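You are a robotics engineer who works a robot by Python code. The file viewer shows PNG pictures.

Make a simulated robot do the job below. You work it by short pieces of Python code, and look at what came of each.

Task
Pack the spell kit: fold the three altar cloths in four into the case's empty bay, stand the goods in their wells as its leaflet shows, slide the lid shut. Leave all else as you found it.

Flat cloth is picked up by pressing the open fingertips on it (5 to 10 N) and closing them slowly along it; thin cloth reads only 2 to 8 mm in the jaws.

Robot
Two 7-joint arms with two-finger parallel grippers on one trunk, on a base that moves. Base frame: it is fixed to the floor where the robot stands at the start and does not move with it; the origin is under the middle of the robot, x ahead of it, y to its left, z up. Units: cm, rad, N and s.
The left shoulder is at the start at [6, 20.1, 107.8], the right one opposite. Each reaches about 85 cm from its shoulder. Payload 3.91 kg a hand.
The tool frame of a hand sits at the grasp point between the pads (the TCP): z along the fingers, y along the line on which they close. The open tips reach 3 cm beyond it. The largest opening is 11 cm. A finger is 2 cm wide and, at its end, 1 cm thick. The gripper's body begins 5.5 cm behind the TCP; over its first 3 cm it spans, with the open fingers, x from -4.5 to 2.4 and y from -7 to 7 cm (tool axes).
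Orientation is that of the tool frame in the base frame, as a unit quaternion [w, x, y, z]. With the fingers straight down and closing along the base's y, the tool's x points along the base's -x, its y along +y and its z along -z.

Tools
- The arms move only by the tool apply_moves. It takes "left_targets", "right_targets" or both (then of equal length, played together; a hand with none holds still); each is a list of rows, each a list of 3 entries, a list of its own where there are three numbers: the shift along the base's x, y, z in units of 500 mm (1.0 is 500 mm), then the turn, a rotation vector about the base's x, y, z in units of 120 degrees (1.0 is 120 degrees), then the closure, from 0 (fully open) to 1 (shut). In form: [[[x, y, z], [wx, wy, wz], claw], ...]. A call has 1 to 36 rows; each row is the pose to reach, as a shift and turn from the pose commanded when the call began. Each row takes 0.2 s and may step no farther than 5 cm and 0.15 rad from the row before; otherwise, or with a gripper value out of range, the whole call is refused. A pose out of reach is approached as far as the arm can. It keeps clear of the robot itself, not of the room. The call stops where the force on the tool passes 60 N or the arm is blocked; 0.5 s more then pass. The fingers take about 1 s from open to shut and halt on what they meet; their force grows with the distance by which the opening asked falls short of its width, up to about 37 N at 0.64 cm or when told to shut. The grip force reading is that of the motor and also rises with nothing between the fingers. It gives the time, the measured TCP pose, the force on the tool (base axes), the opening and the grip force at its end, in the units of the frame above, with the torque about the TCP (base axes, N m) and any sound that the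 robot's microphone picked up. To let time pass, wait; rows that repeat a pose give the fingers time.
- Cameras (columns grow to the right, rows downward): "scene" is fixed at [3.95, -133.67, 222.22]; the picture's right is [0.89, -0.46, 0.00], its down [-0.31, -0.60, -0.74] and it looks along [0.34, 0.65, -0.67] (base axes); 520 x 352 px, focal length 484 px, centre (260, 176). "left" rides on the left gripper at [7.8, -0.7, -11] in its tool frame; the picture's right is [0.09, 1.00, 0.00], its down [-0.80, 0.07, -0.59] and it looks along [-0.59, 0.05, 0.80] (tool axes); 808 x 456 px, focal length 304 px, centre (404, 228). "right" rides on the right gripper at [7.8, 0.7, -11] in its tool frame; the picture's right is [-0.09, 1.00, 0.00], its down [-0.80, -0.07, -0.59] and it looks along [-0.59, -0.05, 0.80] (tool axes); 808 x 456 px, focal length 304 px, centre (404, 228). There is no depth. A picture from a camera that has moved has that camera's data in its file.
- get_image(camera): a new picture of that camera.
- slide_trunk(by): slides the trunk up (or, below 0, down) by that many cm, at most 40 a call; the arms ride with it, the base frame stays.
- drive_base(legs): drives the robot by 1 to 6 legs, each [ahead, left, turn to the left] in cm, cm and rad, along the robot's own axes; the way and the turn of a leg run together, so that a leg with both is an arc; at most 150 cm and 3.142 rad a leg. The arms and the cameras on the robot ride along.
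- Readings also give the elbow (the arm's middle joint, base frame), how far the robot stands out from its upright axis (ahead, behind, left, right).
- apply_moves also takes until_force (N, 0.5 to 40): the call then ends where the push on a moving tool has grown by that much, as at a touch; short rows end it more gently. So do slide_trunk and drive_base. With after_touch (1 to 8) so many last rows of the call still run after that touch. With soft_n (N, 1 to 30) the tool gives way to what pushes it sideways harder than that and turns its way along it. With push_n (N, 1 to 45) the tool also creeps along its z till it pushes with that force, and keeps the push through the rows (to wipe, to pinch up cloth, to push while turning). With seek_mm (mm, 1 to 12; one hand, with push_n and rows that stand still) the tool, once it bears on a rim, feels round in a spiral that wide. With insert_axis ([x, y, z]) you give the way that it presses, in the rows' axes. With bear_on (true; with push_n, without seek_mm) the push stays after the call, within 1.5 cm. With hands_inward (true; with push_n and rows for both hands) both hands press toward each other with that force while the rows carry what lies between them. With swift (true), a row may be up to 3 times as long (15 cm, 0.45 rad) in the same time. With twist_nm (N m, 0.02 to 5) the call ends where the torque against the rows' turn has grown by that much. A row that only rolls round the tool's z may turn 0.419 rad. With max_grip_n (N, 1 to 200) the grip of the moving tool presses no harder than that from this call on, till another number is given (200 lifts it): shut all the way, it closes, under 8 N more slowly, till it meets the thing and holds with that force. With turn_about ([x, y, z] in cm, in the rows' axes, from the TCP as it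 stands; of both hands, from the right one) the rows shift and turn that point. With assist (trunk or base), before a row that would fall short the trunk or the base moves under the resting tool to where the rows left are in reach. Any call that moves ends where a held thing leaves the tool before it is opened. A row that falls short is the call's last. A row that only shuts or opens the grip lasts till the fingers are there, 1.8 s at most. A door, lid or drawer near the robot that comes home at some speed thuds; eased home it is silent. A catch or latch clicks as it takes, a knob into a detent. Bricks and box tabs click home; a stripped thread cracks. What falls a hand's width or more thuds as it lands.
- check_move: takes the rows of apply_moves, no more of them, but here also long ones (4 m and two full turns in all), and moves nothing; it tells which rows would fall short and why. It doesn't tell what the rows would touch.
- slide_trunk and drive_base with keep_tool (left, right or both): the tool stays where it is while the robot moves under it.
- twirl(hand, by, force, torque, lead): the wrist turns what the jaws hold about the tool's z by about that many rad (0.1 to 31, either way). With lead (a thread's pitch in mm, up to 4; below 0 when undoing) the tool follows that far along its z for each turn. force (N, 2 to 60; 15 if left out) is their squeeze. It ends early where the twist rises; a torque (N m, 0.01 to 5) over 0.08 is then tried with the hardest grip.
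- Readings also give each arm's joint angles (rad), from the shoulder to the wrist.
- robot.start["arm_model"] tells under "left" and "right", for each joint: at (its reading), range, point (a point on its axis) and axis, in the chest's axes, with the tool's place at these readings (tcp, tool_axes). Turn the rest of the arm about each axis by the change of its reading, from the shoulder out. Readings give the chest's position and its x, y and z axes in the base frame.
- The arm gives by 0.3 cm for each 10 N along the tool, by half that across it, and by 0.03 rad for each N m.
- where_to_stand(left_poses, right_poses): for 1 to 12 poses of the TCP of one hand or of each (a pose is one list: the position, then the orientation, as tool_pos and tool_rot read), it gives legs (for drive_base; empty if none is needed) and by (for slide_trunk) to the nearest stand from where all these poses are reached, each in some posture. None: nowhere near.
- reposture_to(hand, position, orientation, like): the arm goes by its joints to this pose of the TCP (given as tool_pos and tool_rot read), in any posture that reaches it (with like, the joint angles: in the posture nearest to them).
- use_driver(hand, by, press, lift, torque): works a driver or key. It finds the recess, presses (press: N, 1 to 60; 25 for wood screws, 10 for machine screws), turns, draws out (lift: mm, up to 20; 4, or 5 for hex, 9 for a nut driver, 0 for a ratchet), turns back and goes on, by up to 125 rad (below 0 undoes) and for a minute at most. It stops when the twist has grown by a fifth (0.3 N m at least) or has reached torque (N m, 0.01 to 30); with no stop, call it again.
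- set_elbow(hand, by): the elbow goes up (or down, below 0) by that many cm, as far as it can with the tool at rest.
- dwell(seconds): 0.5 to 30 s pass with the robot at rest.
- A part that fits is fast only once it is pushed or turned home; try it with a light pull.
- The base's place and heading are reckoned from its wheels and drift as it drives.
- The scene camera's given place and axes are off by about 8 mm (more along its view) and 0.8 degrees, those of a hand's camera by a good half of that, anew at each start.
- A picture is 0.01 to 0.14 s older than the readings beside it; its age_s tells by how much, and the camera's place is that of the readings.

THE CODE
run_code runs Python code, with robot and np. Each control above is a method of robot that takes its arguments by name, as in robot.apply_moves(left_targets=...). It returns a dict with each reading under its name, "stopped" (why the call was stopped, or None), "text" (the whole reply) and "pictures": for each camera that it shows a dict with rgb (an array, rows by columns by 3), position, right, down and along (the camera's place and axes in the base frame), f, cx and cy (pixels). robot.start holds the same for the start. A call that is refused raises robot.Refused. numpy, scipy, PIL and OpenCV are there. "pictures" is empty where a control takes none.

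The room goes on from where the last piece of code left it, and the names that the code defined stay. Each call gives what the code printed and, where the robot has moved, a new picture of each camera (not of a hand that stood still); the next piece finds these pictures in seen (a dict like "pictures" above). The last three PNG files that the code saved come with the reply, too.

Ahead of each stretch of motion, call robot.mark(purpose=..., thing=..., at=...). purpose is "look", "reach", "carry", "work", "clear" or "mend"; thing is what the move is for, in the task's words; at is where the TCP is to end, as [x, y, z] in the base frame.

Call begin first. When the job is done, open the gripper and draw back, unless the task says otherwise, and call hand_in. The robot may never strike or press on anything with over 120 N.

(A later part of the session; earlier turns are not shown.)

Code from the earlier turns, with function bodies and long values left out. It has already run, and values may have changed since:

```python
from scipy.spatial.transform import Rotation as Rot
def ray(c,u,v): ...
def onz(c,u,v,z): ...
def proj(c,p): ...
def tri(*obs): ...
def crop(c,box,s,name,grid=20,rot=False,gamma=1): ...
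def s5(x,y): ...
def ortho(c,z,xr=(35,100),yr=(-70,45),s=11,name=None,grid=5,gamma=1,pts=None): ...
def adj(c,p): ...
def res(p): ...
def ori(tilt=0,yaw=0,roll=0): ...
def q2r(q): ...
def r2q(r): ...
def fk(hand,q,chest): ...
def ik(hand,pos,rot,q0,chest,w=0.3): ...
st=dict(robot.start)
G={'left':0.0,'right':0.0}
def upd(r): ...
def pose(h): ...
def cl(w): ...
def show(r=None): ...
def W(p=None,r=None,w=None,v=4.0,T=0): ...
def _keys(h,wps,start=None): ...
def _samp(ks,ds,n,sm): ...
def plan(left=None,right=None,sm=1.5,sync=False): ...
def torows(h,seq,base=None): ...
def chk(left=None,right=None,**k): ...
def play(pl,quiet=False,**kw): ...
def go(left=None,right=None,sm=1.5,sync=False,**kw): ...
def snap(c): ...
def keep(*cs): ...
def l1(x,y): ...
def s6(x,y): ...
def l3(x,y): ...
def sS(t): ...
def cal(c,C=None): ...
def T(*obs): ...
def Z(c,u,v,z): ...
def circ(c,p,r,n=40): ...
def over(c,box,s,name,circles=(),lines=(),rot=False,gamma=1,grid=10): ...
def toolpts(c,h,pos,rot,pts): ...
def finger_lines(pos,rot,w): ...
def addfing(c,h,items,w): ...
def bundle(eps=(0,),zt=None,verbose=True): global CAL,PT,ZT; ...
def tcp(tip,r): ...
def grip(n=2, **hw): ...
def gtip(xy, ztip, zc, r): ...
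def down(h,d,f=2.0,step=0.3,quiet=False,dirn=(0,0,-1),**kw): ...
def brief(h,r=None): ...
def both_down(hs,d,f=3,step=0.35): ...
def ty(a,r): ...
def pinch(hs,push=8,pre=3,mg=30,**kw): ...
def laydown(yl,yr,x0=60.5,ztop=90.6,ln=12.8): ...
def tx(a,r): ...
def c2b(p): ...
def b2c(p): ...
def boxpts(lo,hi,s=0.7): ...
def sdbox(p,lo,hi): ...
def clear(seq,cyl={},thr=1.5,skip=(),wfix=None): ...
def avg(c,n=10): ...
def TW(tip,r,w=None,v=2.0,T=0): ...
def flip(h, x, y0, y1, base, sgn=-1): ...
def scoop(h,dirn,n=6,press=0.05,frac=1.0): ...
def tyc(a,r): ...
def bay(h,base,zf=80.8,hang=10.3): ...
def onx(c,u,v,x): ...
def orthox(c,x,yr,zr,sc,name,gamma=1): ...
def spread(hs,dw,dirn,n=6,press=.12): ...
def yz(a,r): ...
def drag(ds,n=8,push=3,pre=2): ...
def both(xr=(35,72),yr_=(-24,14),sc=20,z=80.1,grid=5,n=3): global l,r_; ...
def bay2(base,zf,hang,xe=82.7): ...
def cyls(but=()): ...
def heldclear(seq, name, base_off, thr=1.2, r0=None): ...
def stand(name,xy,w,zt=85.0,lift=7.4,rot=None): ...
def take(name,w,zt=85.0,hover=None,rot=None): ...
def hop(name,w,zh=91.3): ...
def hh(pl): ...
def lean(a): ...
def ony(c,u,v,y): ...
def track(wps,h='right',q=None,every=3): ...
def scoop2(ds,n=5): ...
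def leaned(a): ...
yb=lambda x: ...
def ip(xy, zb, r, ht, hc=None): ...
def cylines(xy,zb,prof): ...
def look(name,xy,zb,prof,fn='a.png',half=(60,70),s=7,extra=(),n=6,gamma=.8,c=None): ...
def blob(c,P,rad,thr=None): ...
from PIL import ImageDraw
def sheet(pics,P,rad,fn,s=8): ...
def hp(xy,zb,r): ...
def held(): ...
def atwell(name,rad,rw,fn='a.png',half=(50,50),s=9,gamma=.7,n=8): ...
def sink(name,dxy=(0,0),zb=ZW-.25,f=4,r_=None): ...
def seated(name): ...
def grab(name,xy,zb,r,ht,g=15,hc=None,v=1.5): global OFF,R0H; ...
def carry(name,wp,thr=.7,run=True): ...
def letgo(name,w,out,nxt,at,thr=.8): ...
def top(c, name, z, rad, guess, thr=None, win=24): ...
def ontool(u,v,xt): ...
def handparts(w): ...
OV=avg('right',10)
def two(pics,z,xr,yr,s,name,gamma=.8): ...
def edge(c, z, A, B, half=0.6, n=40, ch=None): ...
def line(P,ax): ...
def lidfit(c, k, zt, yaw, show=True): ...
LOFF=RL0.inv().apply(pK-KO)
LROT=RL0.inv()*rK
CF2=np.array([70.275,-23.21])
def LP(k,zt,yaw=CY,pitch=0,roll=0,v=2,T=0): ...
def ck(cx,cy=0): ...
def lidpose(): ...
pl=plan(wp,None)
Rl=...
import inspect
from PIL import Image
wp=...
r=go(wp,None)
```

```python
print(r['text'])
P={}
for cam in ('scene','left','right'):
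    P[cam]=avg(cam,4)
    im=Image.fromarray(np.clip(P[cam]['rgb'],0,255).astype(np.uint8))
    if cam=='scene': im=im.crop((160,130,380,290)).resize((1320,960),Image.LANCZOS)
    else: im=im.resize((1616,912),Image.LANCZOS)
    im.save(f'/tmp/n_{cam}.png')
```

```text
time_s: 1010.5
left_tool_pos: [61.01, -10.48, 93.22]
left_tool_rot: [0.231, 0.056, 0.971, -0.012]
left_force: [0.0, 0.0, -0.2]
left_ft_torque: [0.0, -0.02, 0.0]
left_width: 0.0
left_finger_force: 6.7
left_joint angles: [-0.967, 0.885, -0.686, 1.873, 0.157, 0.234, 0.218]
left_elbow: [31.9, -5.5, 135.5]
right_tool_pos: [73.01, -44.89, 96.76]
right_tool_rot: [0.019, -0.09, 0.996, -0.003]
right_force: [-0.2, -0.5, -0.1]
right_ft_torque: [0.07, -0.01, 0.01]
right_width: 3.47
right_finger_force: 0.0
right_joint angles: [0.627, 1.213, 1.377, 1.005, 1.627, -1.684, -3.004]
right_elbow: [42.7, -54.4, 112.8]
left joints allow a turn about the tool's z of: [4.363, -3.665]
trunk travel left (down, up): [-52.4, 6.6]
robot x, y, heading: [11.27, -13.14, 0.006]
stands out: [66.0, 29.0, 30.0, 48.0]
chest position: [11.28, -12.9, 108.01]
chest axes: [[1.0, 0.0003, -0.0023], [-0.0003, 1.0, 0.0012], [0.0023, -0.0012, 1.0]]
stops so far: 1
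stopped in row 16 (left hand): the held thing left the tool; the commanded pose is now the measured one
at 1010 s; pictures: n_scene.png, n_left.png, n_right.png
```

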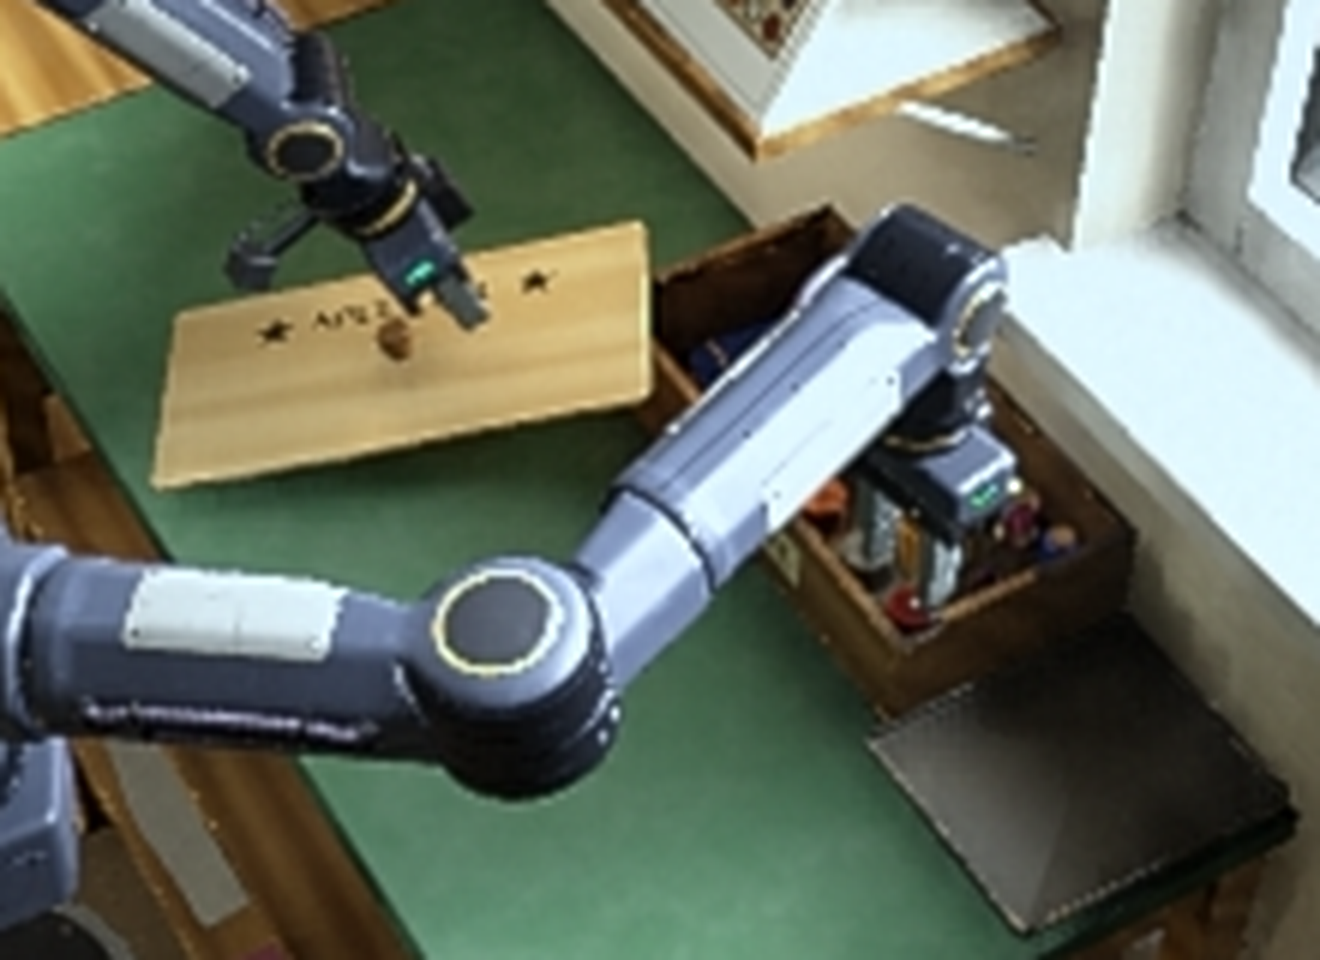

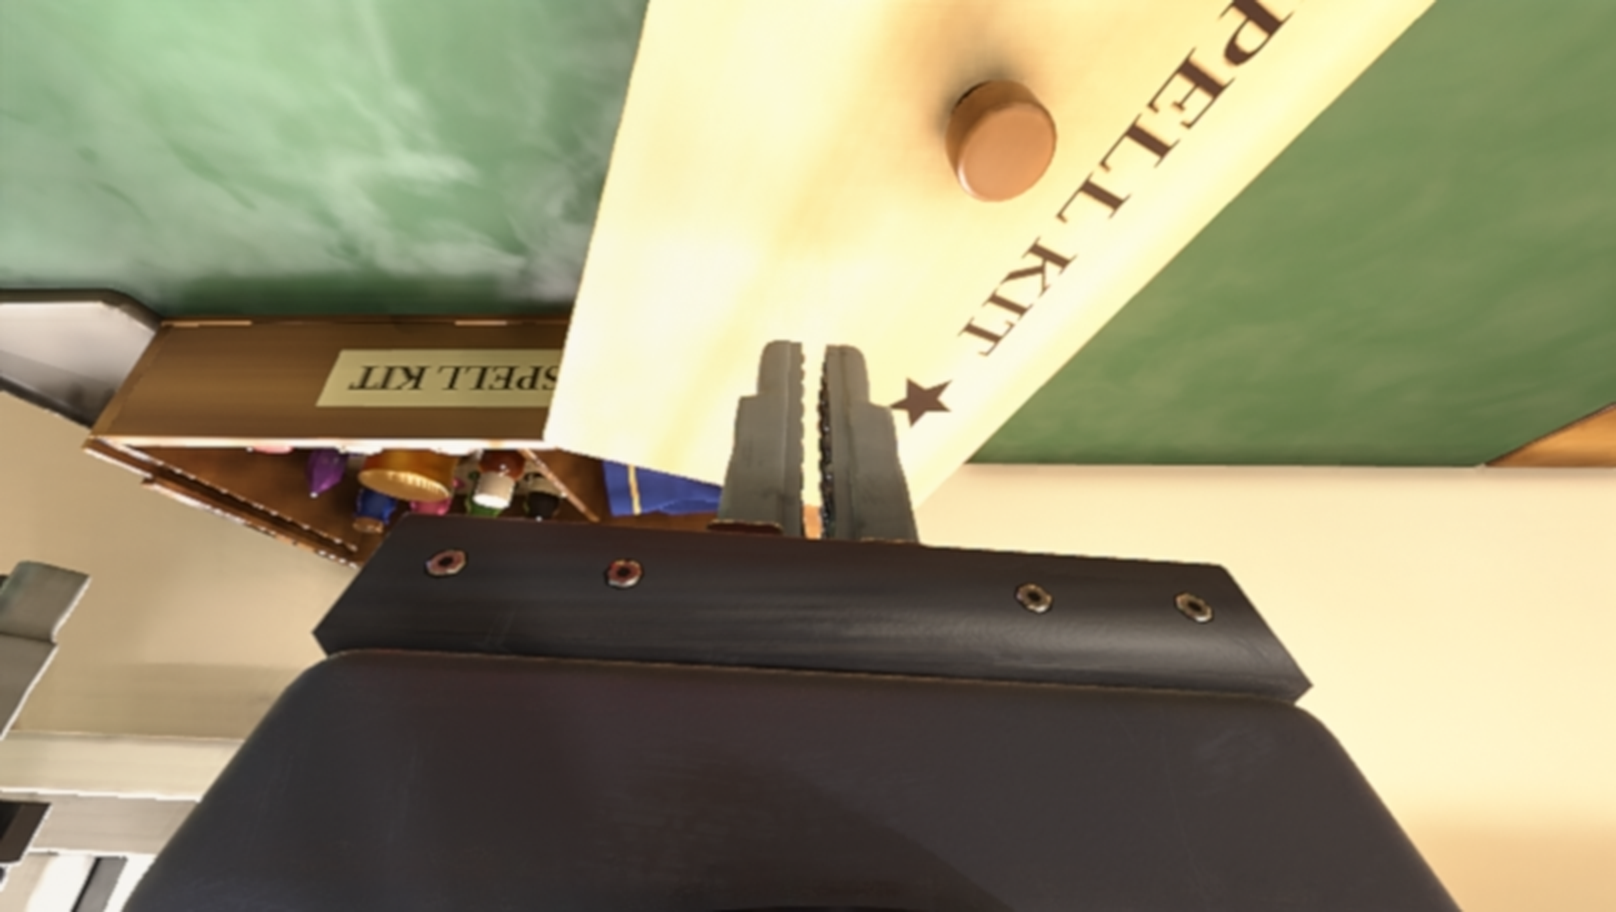

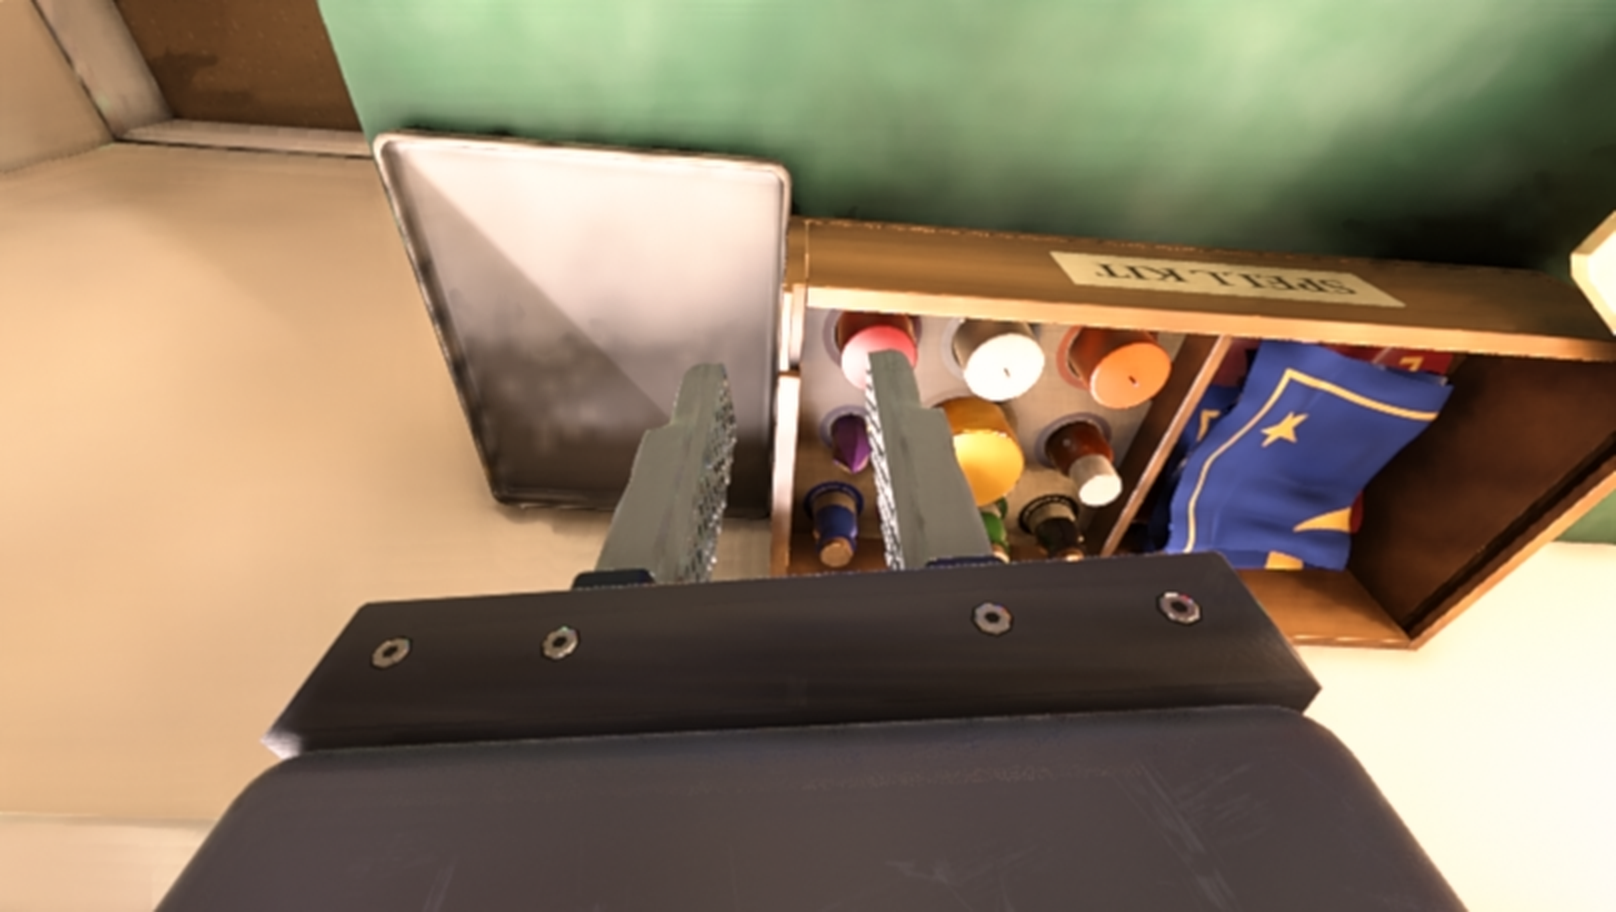

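```python
M1=dict(P)
print(OV['cam'],OV['t'],np.round(OV['position'],1))
two([OV,M1['right']],87.27,(62,92),(-55,-3),15,'/tmp/a.png')
two([OV,M1['right']],80.8,(58,92),(-72,-35),20,'/tmp/b.png')
ortho(cal(M1['scene']),80,(35,95),(-75,25),11,'/tmp/c.png')
```

```text
right 999.2 [ 64.8 -45.6 107.5]
at 1010 s; pictures: a.png, b.png, c.png
```

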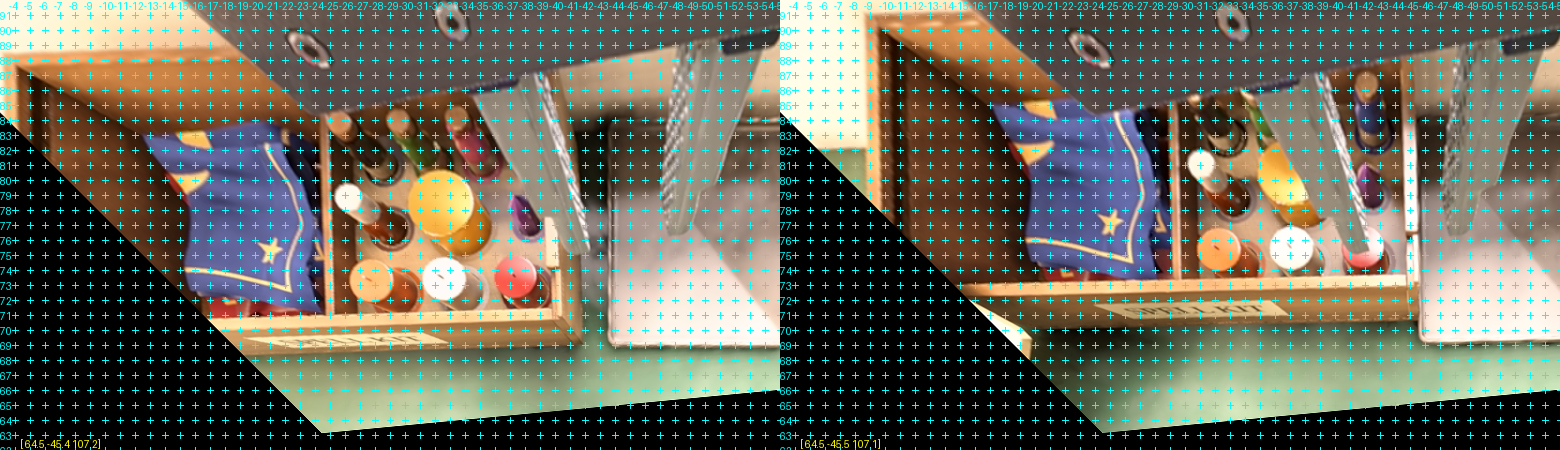

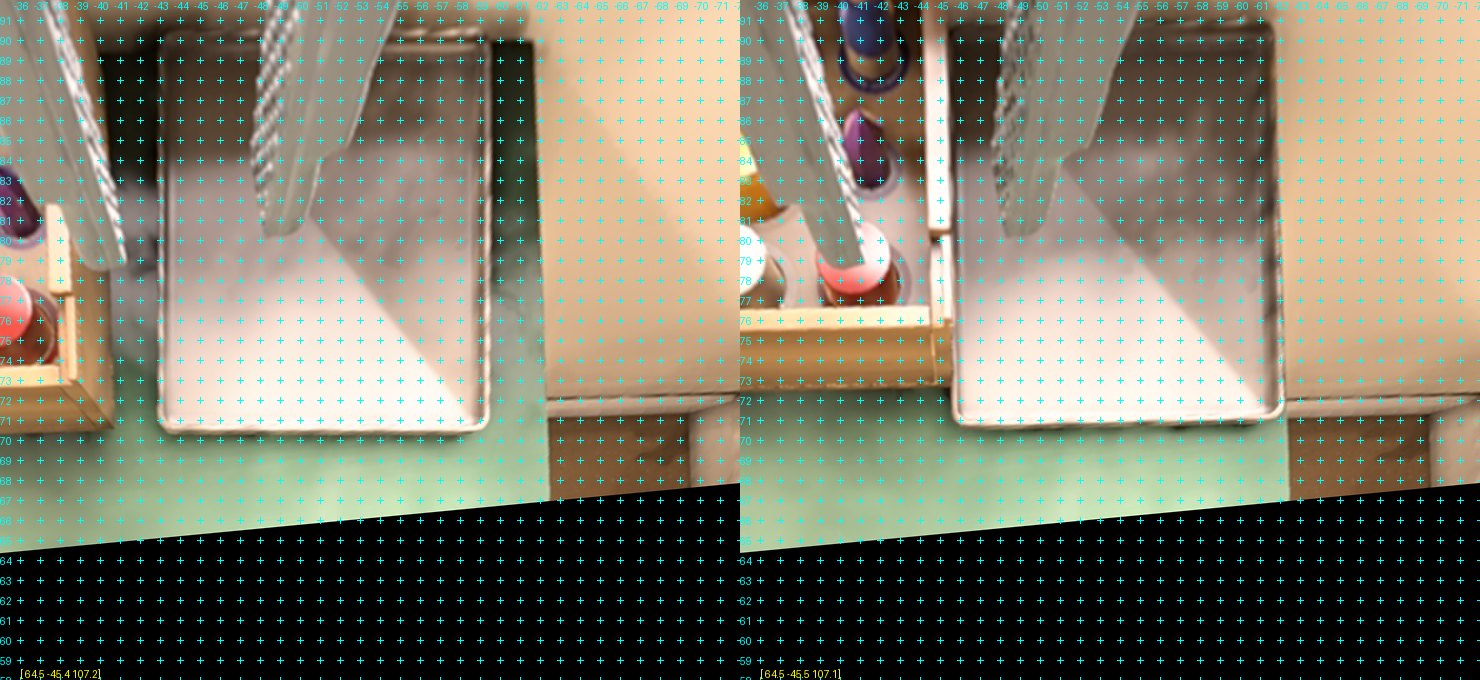

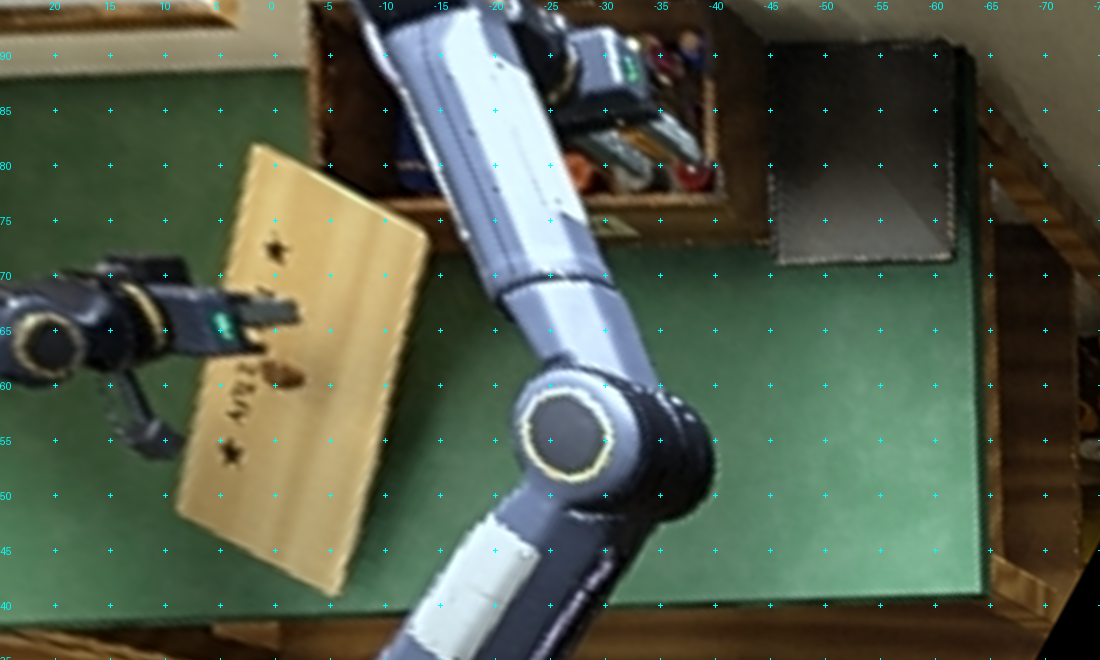

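```python
from scipy.optimize import least_squares
cL,cS,cR=cal(M1['left']),cal(M1['scene']),cal(M1['right'])
def lidpts(x,q): return np.array(x[:3])+Rot.from_euler('ZYX',x[3:6],degrees=True).apply(q)
hx,hy=8.4,16.9
# scene corners (from the 6x crop)
sc={'lead_left':((178,315),(hx,hy,0)),'lead_right':((643,222),(hx,-hy,0)),'trail_right':((652,398),(-hx,-hy,0)),'trail_left':((152,487),(-hx,hy,0))}
def sp(uv): return np.array([160+(uv[0]+.5)/6-.5,130+(uv[1]+.5)/6-.5])
le=[('trail',[(650,0),(600,210),(572,320),(548,425)]),('right',[(560,446),(640,466),(720,486)]),('lead',[(920,508),(970,463),(1200,232),(1433,0)])]
def res(x,pts=None):
    e=[]
    for k,(uv,q) in sc.items(): e+=list((proj(cS,lidpts(x,q))-sp(uv))/0.7)
    E={'trail':((-hx,-15,0),(-hx,-2,0)),'right':((-hx,-hy,0),(hx,-hy,0)),'lead':((hx,-15,0),(hx,-2,0))}
    for k,ps in le:
        a,b=proj(cL,lidpts(x,np.array(E[k]))); t=(b-a)/np.linalg.norm(b-a); n=np.array([-t[1],t[0]])
        e+=[((np.array(p_)+.5)/2-.5-a)@n/1.0 for p_ in ps]
    e+=list((proj(cL,lidpts(x,(0,0,2.0)))-((np.array([1006,152])+.5)/2-.5))/1.5)
    return np.array(e)
f=least_squares(res,[59,-3,84,70,0,-13]); print(f.x.round(2),np.round(f.fun,1))
X0=f.x
print(lidpts(X0,np.array([[hx,hy,-.35],[hx,-hy,-.35],[-hx,-hy,-.35],[-hx,hy,-.35],[0,0,2]])).round(2))
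print(proj(cR,lidpts(X0,np.array([[-hx,-hy,0],[-hx,-hy,-.35]])))*2)
im=Image.fromarray(M1['left']['rgb']).resize((1616,912),Image.LANCZOS); d=ImageDraw.Draw(im)
def drawlid(d,c,x,s=2):
    C=np.array([[hx,hy,0],[hx,-hy,0],[-hx,-hy,0],[-hx,hy,0],[hx,hy,0]])
    for a,b in zip(C[:-1],C[1:]):
        for t in np.linspace(0,1,40):
            q=lidpts(x,a+(b-a)*t)
            if (q-c['position'])@c['along']>1:
                u=(proj(c,q)+.5)*s-.5; d.ellipse([u[0]-1,u[1]-1,u[0]+1,u[1]+1],fill=(255,0,255))
    for t in np.linspace(0,6.28,30):
        u=(proj(c,lidpts(x,(1.15*np.cos(t),1.15*np.sin(t),2)))+.5)*s-.5; d.point(list(u),fill=(0,0,255))
drawlid(d,cL,X0); im.save('/tmp/a.png')
```

```text
[ 59.04  -6.24  84.57  61.88  -0.42 -15.29] [ 0.  -0.6  0.4 -1.  -0.4 -0.4  0.5  1.  -0.1  0.2 -0.5  0.1 -0.9 -0.1
  0.7 -0.3  1.3 -0.  -0.6 -0.4 -0.6]
[[ 48.72   8.84  79.84]
 [ 77.44  -6.58  88.75]
 [ 69.53 -21.4   88.63]
 [ 40.8   -5.98  79.71]
 [ 58.57  -6.    86.5 ]]
[[1576.14346197  267.8724428 ]
 [1561.924893    266.12898694]]
at 1010 s; pictures: a.png
```

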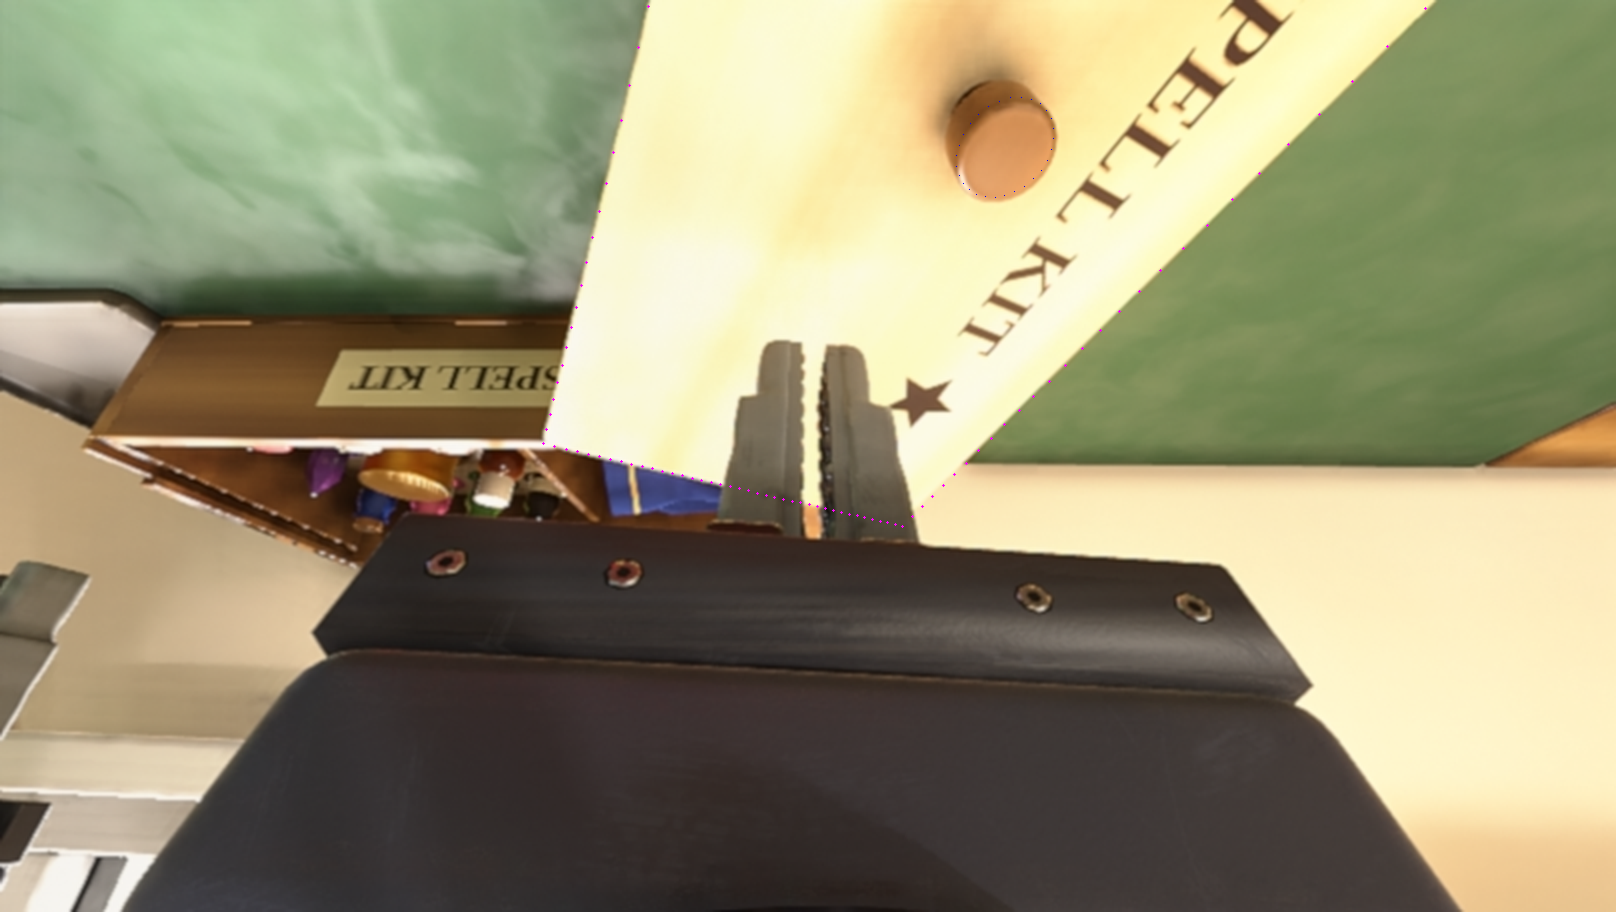

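```python
def res2(x):
    c=lidpts(x,np.array([[hx,hy,-.35],[-hx,hy,-.35]]))
    return np.r_[res(x),(c[:,2]-79.96)/.05,(proj(cR,lidpts(x,(-hx+.1,-hy+.1,0)))-(np.array([1580,260])/2))/3]
f=least_squares(res2,X0); X1=f.x; print(X1.round(2),np.round(f.fun,1))
def LX(x,back=0,up=0,w=None,v=2,T=0):
    Rl=Rot.from_euler('ZYX',x[3:6],degrees=True); r=Rl*LROT
    return W(np.array(x[:3])+Rl.apply(LOFF+[0,0,up])-back*r.apply([0,0,1]),r,w=w,v=v,T=T)
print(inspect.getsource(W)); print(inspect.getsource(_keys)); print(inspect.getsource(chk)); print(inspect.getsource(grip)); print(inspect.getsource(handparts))
wp=[LX(X1,back=3.2,w=4.6,v=2)]
print(wp[0]['p'].round(2),wp[0]['r'].apply([0,0,1]).round(2))
pl=plan(wp+[LX(X1,w=4.6,v=1)],None); print(len(pl['left'])); chk(pl)
# least height of the hand's parts over the lid's plane
Rl=Rot.from_euler('ZYX',X1[3:6],degrees=True)
for i,(p,r_,g) in enumerate(pl['left']):
    print(i,p.round(1),{pn:round(float(Rl.inv().apply(p+r_.apply(q)-X1[:3])[:,2].min()),1) for pn,q in handparts(11*(1-g)).items()})
```

```text
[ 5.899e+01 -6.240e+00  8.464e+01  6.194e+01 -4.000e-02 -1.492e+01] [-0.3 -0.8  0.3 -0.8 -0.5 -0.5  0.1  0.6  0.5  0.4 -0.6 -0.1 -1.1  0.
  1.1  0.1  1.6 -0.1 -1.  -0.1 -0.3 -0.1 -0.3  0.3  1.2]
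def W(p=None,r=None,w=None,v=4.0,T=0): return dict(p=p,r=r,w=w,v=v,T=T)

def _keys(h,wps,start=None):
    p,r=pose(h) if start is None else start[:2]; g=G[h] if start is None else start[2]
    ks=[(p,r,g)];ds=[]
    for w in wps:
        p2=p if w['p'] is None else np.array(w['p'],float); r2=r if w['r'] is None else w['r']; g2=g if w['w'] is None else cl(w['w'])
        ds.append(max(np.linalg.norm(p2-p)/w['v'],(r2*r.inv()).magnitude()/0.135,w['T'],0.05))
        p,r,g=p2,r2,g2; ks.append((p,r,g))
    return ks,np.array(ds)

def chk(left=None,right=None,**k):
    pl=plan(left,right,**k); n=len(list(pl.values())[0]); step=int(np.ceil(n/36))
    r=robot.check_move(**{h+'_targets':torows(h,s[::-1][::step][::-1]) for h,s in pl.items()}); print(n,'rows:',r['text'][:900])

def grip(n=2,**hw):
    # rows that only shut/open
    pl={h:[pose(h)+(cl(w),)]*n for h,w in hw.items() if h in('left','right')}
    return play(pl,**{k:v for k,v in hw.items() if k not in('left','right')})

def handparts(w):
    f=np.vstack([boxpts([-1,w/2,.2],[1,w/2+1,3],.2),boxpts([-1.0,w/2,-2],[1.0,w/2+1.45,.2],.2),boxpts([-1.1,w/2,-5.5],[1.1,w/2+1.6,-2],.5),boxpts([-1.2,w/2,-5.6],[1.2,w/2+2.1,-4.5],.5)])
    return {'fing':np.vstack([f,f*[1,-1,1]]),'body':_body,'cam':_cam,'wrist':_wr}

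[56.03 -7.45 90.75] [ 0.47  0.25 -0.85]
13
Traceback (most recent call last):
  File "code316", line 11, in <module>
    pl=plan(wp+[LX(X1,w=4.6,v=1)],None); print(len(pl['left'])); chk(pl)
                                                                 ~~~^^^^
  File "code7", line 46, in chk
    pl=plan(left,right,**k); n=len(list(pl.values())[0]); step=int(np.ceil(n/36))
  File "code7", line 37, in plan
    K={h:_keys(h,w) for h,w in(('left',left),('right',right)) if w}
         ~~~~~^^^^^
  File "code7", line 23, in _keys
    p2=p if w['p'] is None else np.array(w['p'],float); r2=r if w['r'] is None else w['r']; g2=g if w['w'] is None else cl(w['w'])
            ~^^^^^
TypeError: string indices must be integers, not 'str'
at 1010 s; pictures: none, as the robot has not moved
```

```python
np.set_printoptions(suppress=True)
chk(wp+[LX(X1,w=4.6,v=1)],None)
Rl=Rot.from_euler('ZYX',X1[3:6],degrees=True)
for i,(p,r_,g) in enumerate(pl['left']):
    print(i,p.round(1),{pn:round(float(Rl.inv().apply(p+r_.apply(q)-X1[:3])[:,2].min()),1) for pn,q in handparts(11*(1-g)).items()})
print(G, st['left_tool_pos'])
```

```text
13 rows: every row is in reach
0 [ 60.8 -10.4  93.1] {'fing': 4.0, 'body': 11.4, 'cam': 14.8, 'wrist': 18.4}
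1 [ 60.3 -10.   92.8] {'fing': 3.9, 'body': 11.1, 'cam': 14.4, 'wrist': 18.1}
2 [59.6 -9.7 92.5] {'fing': 3.8, 'body': 10.9, 'cam': 13.9, 'wrist': 17.7}
3 [59.  -9.3 92.2] {'fing': 3.7, 'body': 10.7, 'cam': 13.4, 'wrist': 17.4}
4 [58.4 -8.9 91.9] {'fing': 3.5, 'body': 10.6, 'cam': 12.9, 'wrist': 17.1}
5 [57.8 -8.5 91.6] {'fing': 3.5, 'body': 10.5, 'cam': 12.5, 'wrist': 16.7}
6 [57.2 -8.2 91.3] {'fing': 3.4, 'body': 10.4, 'cam': 12.1, 'wrist': 16.4}
7 [56.6 -7.8 91. ] {'fing': 3.3, 'body': 10.3, 'cam': 11.7, 'wrist': 16.1}
8 [56.2 -7.5 90.6] {'fing': 3.1, 'body': 10.1, 'cam': 11.2, 'wrist': 15.7}
9 [56.5 -7.2 89.9] {'fing': 2.4, 'body': 9.3, 'cam': 10.4, 'wrist': 14.9}
10 [57.  -6.9 89.1] {'fing': 1.5, 'body': 8.5, 'cam': 9.6, 'wrist': 14.0}
11 [57.4 -6.7 88.3] {'fing': 0.7, 'body': 7.7, 'cam': 8.8, 'wrist': 13.2}
12 [57.5 -6.6 88. ] {'fing': 0.4, 'body': 7.4, 'cam': 8.5, 'wrist': 12.9}
{'left': 1.0, 'right': 0.6863636363636363} [61.01, -10.48, 93.22]
at 1010 s; pictures: scene
```

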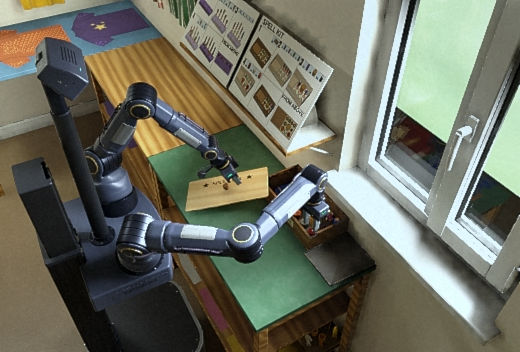

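```python
robot.mark(purpose='mend',thing='lid',at=[float(x) for x in LX(X1)['p']])
r=go([LX(X1,back=2.8,w=4.6,v=2)],None)
HL2=avg('left',4)
im=Image.fromarray(HL2['rgb']).resize((1616,912),Image.LANCZOS); d=ImageDraw.Draw(im); drawlid(d,cal(HL2),X1); im.save('/tmp/a.png')
```

```text
t 1014.5 stopped: None
  left [56.17 -7.26 90.44] z [ 0.47  0.26 -0.85] y [-0.78  0.58 -0.26] F [0.8, -1.4, -2.9] w 4.71 gf 0.0 q [-1.36  1.26 -1.06  1.99  0.68  0.32  1.06] elb [23.7, -18.7, 128.4]
  right [ 73.01 -44.87  96.77] z [ 0.04 -0.   -1.  ] y [-0.18  0.98 -0.01] F [-0.2, -0.4, 0.0] w 3.47 gf 0.0 q [ 0.63  1.21  1.38  1.    1.63 -1.68 -3.  ] elb [42.7, -54.4, 112.8]
  > left joints allow a turn about the tool's z of: [5.76, -2.269]
  > robot x, y, heading: [11.27, -13.14, 0.006]
  > chest position: [11.25, -12.92, 108.01]
  > stops so far: 1
at 1015 s; pictures: scene, left, a.png
```

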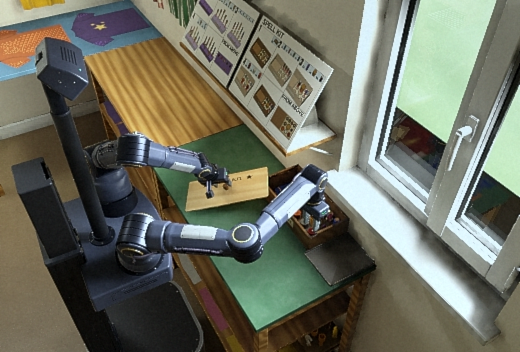

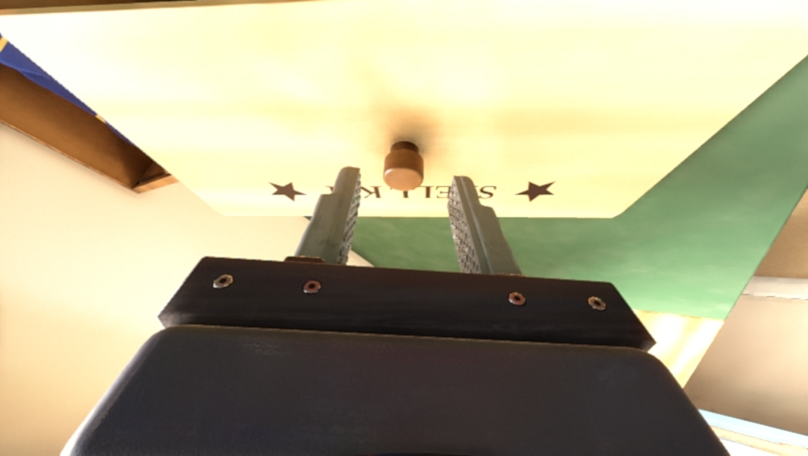

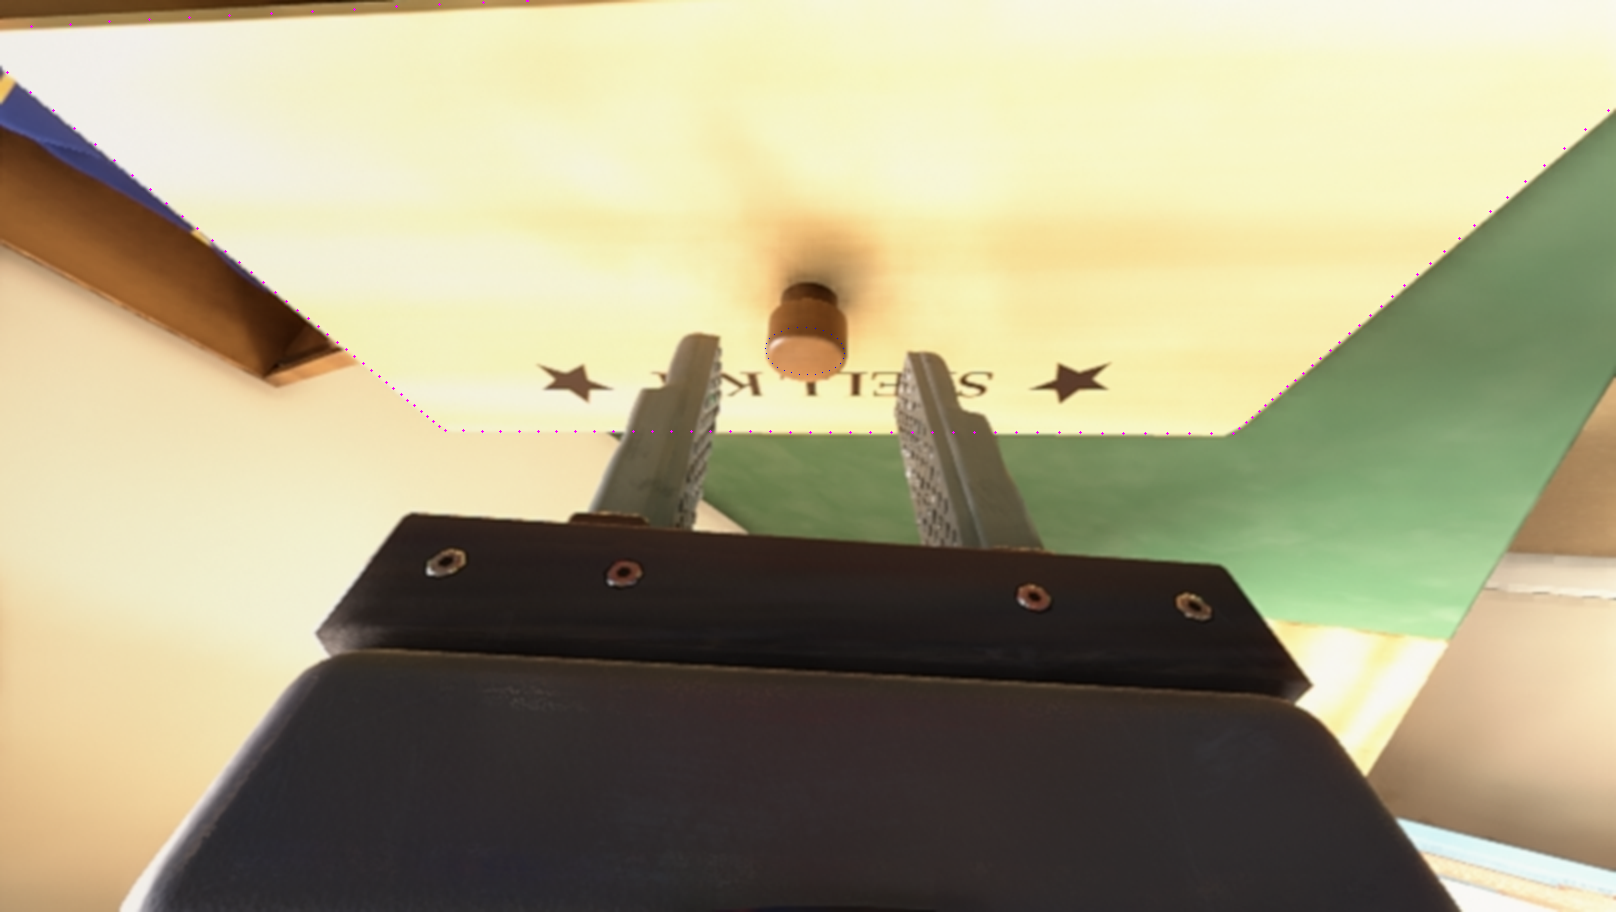

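```python
from scipy.ndimage import map_coordinates
def epts(pic,x,segs,half=5,n=25):
    c=cal(pic); g=pic['rgb'].astype(float); out=[]
    for key,a,b in segs:
        a=np.array(a,float); b=np.array(b,float)
        for t in np.linspace(0,1,n):
            q=a+(b-a)*t; u,u2=proj(c,lidpts(x,np.array([q,q+(b-a)*.01]))); 
            if not(6<u[0]<801 and 6<u[1]<449): continue
            tt=(u2-u)/np.linalg.norm(u2-u); nn=np.array([-tt[1],tt[0]]); s_=np.linspace(-half,half,81); uv=u+s_[:,None]*nn
            v=np.stack([map_coordinates(g[...,k],[uv[:,1],uv[:,0]],order=1) for k in range(3)],1); d=np.linalg.norm(np.gradient(v,axis=0),axis=1); i=np.argmax(d)
            w=(d-d[i]*.5).clip(0)*(np.abs(np.arange(81)-i)<14)
            if d[i]>1.5: out.append((key,u+nn*(s_*w).sum()/w.sum()))
    return out
def eres(pic,x,pts,hx_,hy_):
    c=cal(pic); E={'T':((-hx_,-12,0),(-hx_,-2,0)),'R':((-3,-hy_,0),(hx_,-hy_,0)),'L':((-3,hy_,0),(hx_,hy_,0)),'F':((hx_,-15,0),(hx_,-2,0))}; D={}
    for k in E:
        a,b=proj(c,lidpts(x,np.array(E[k]))); t=(b-a)/np.linalg.norm(b-a); D[k]=(a,np.array([-t[1],t[0]]))
    return np.array([(u-D[k][0])@D[k][1] for k,u in pts])
e1=epts(M1['left'],X1,[('T',(-hx,-16,0),(-hx,-2,0)),('R',(-8,-hy,0),(-2,-hy,0)),('F',(hx,-14,0),(hx,2,0))])
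e2=epts(HL2,X1,[('R',(-6,-hy,0),(5,-hy,0)),('L',(-5,hy,0),(7.5,hy,0)),('F',(hx,-16,0),(hx,-11,0)),('F',(hx,8,0),(hx,16,0))])
e2+=epts(HL2,X1+[0.15,0.25,0,0,0,0],[('T',(-hx,-14,0),(-hx,-9,0))],half=3)
def res3(x):
    c=lidpts(x,np.array([[x[6],x[7],-.35],[-x[6],x[7],-.35]]))
    return np.r_[eres(M1['left'],x,e1,x[6],x[7]),eres(HL2,x,e2,x[6],x[7]),(c[:,2]-79.96)/.03]
f=least_squares(res3,np.r_[X1,hx,hy],loss='soft_l1',f_scale=.5); X2=f.x; print(X2.round(2),len(e1),len(e2),np.round(f.fun.std(),2),f.fun[-2:].round(1))
kn=T((M1['left'],1006/2-.25,152/2-.25),(HL2,807/2-.25,358/2-.25)); print(kn)
Rl=Rot.from_euler('ZYX',X2[3:6],degrees=True); print('knob top in lid frame',Rl.inv().apply(np.array(kn[0] if isinstance(kn,tuple) else kn)-X2[:3]).round(2))
```

```text
[ 58.89  -6.25  84.72  61.45  -0.18 -15.11   8.31  16.84] 75 100 0.4 [2.1 0.3]
(array([58.33, -6.07, 86.86]), [0.01, 0.01])
knob top in lid frame [-0.1   0.    2.21]
at 1015 s; pictures: none, as the robot has not moved
```

```python
hx,hy=8.31,16.84
r=go([LX(X2[:6],v=1)],None,quiet=True); print(r['stopped'],r['left_force'])
r=grip(n=1,left=1.5,max_grip_n=34)
HL3=avg('left',4)
im=Image.fromarray(HL3['rgb']).resize((1616,912),Image.LANCZOS); d=ImageDraw.Draw(im); drawlid(d,cal(HL3),X2); im.save('/tmp/a.png')
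```

```text
None [0.6, -1.6, -2.8]
t 1017.4 stopped: None
  left [57.47 -6.67 88.1 ] z [ 0.48  0.25 -0.84] y [-0.77  0.58 -0.26] F [1.1, -1.3, -2.8] w 2.29 gf 36.7 q [-1.27  1.29 -1.    1.97  0.69  0.24  1.03] elb [26.5, -18.5, 127.6]
  right [ 73.02 -44.87  96.76] z [ 0.04 -0.   -1.  ] y [-0.18  0.98 -0.01] F [-0.1, -0.4, 0.1] w 3.47 gf 0.0 q [ 0.63  1.21  1.38  1.    1.63 -1.68 -3.  ] elb [42.7, -54.4, 112.8]
  > left joints allow a turn about the tool's z of: [5.76, -2.443]
  > robot x, y, heading: [11.27, -13.14, 0.006]
  > chest position: [11.27, -12.92, 108.01]
  > stops so far: 1
at 1017 s; pictures: scene, left, a.png
```

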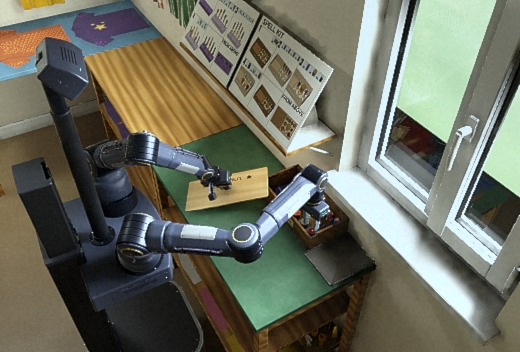

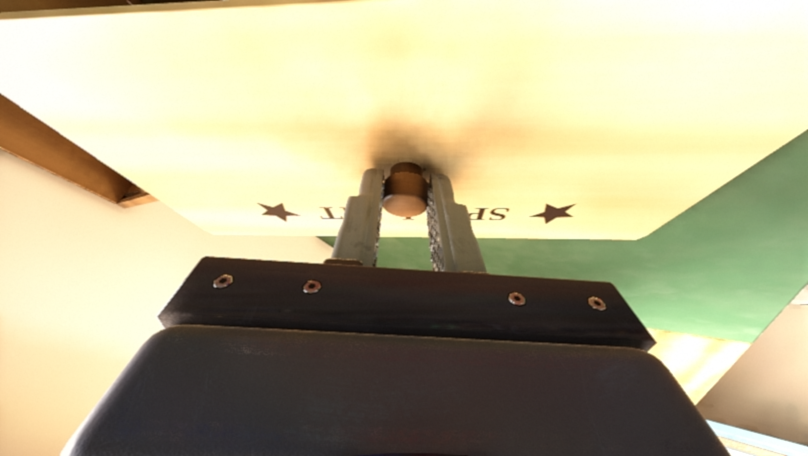

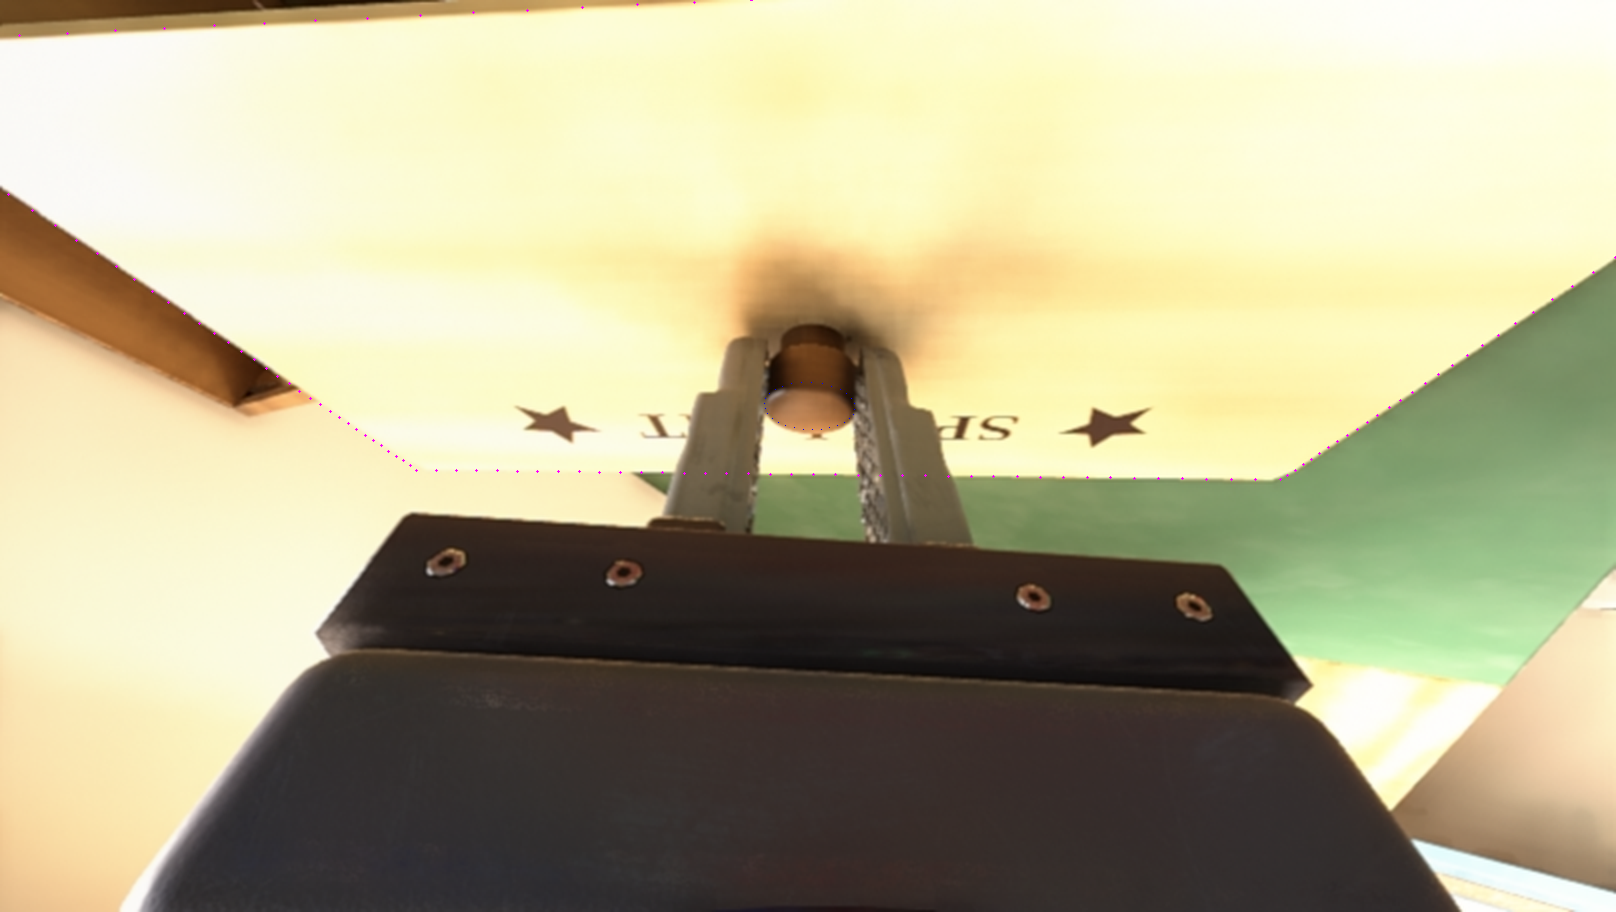

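```python
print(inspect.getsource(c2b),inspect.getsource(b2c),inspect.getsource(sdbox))
RN=avg('right',6)
def casefit(pic,c0,yaw0,ys=(-14,-2),show=True,gx=(3.5,9)):
    # front wall's inner top edge (z 87.27) and divider's top edge give x, yaw and y
    f=lambda a,b:(Rot.from_euler('z',yaw0,degrees=True).apply([a,b,0])[:2]+c0)
    kf,e1=line(edge(pic,87.27,f(0,ys[0]),f(0,ys[1]),half=.35),0)
    ki,e2=line(edge(pic,87.27,f(.8,ys[0]),f(.8,ys[1]),half=.35),0)
    y=c0[1]; print('outer x %.2f yaw %.2f (%.3f); inner x %.2f yaw %.2f (%.3f)'%(np.polyval(kf,y),-np.degrees(kf[0]),e1,np.polyval(ki,y),-np.degrees(ki[0]),e2))
casefit(OV,CF2,1.82,(-15,5)); casefit(RN,np.array([72.4,-28.1]),1.5,(-15,10))
two([OV],87.27,(68,78),(-43,-33),60,'/tmp/a.png'); two([RN],87.27,(70,80),(-48,-38),60,'/tmp/b.png')
```

```text
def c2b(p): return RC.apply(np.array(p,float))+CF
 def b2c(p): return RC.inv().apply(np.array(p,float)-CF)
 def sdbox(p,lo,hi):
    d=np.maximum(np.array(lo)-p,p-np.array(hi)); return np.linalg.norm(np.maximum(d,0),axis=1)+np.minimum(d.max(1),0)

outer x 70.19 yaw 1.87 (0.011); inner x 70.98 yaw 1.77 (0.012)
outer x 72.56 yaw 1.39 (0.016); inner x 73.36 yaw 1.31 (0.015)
at 1017 s; pictures: a.png, b.png
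```

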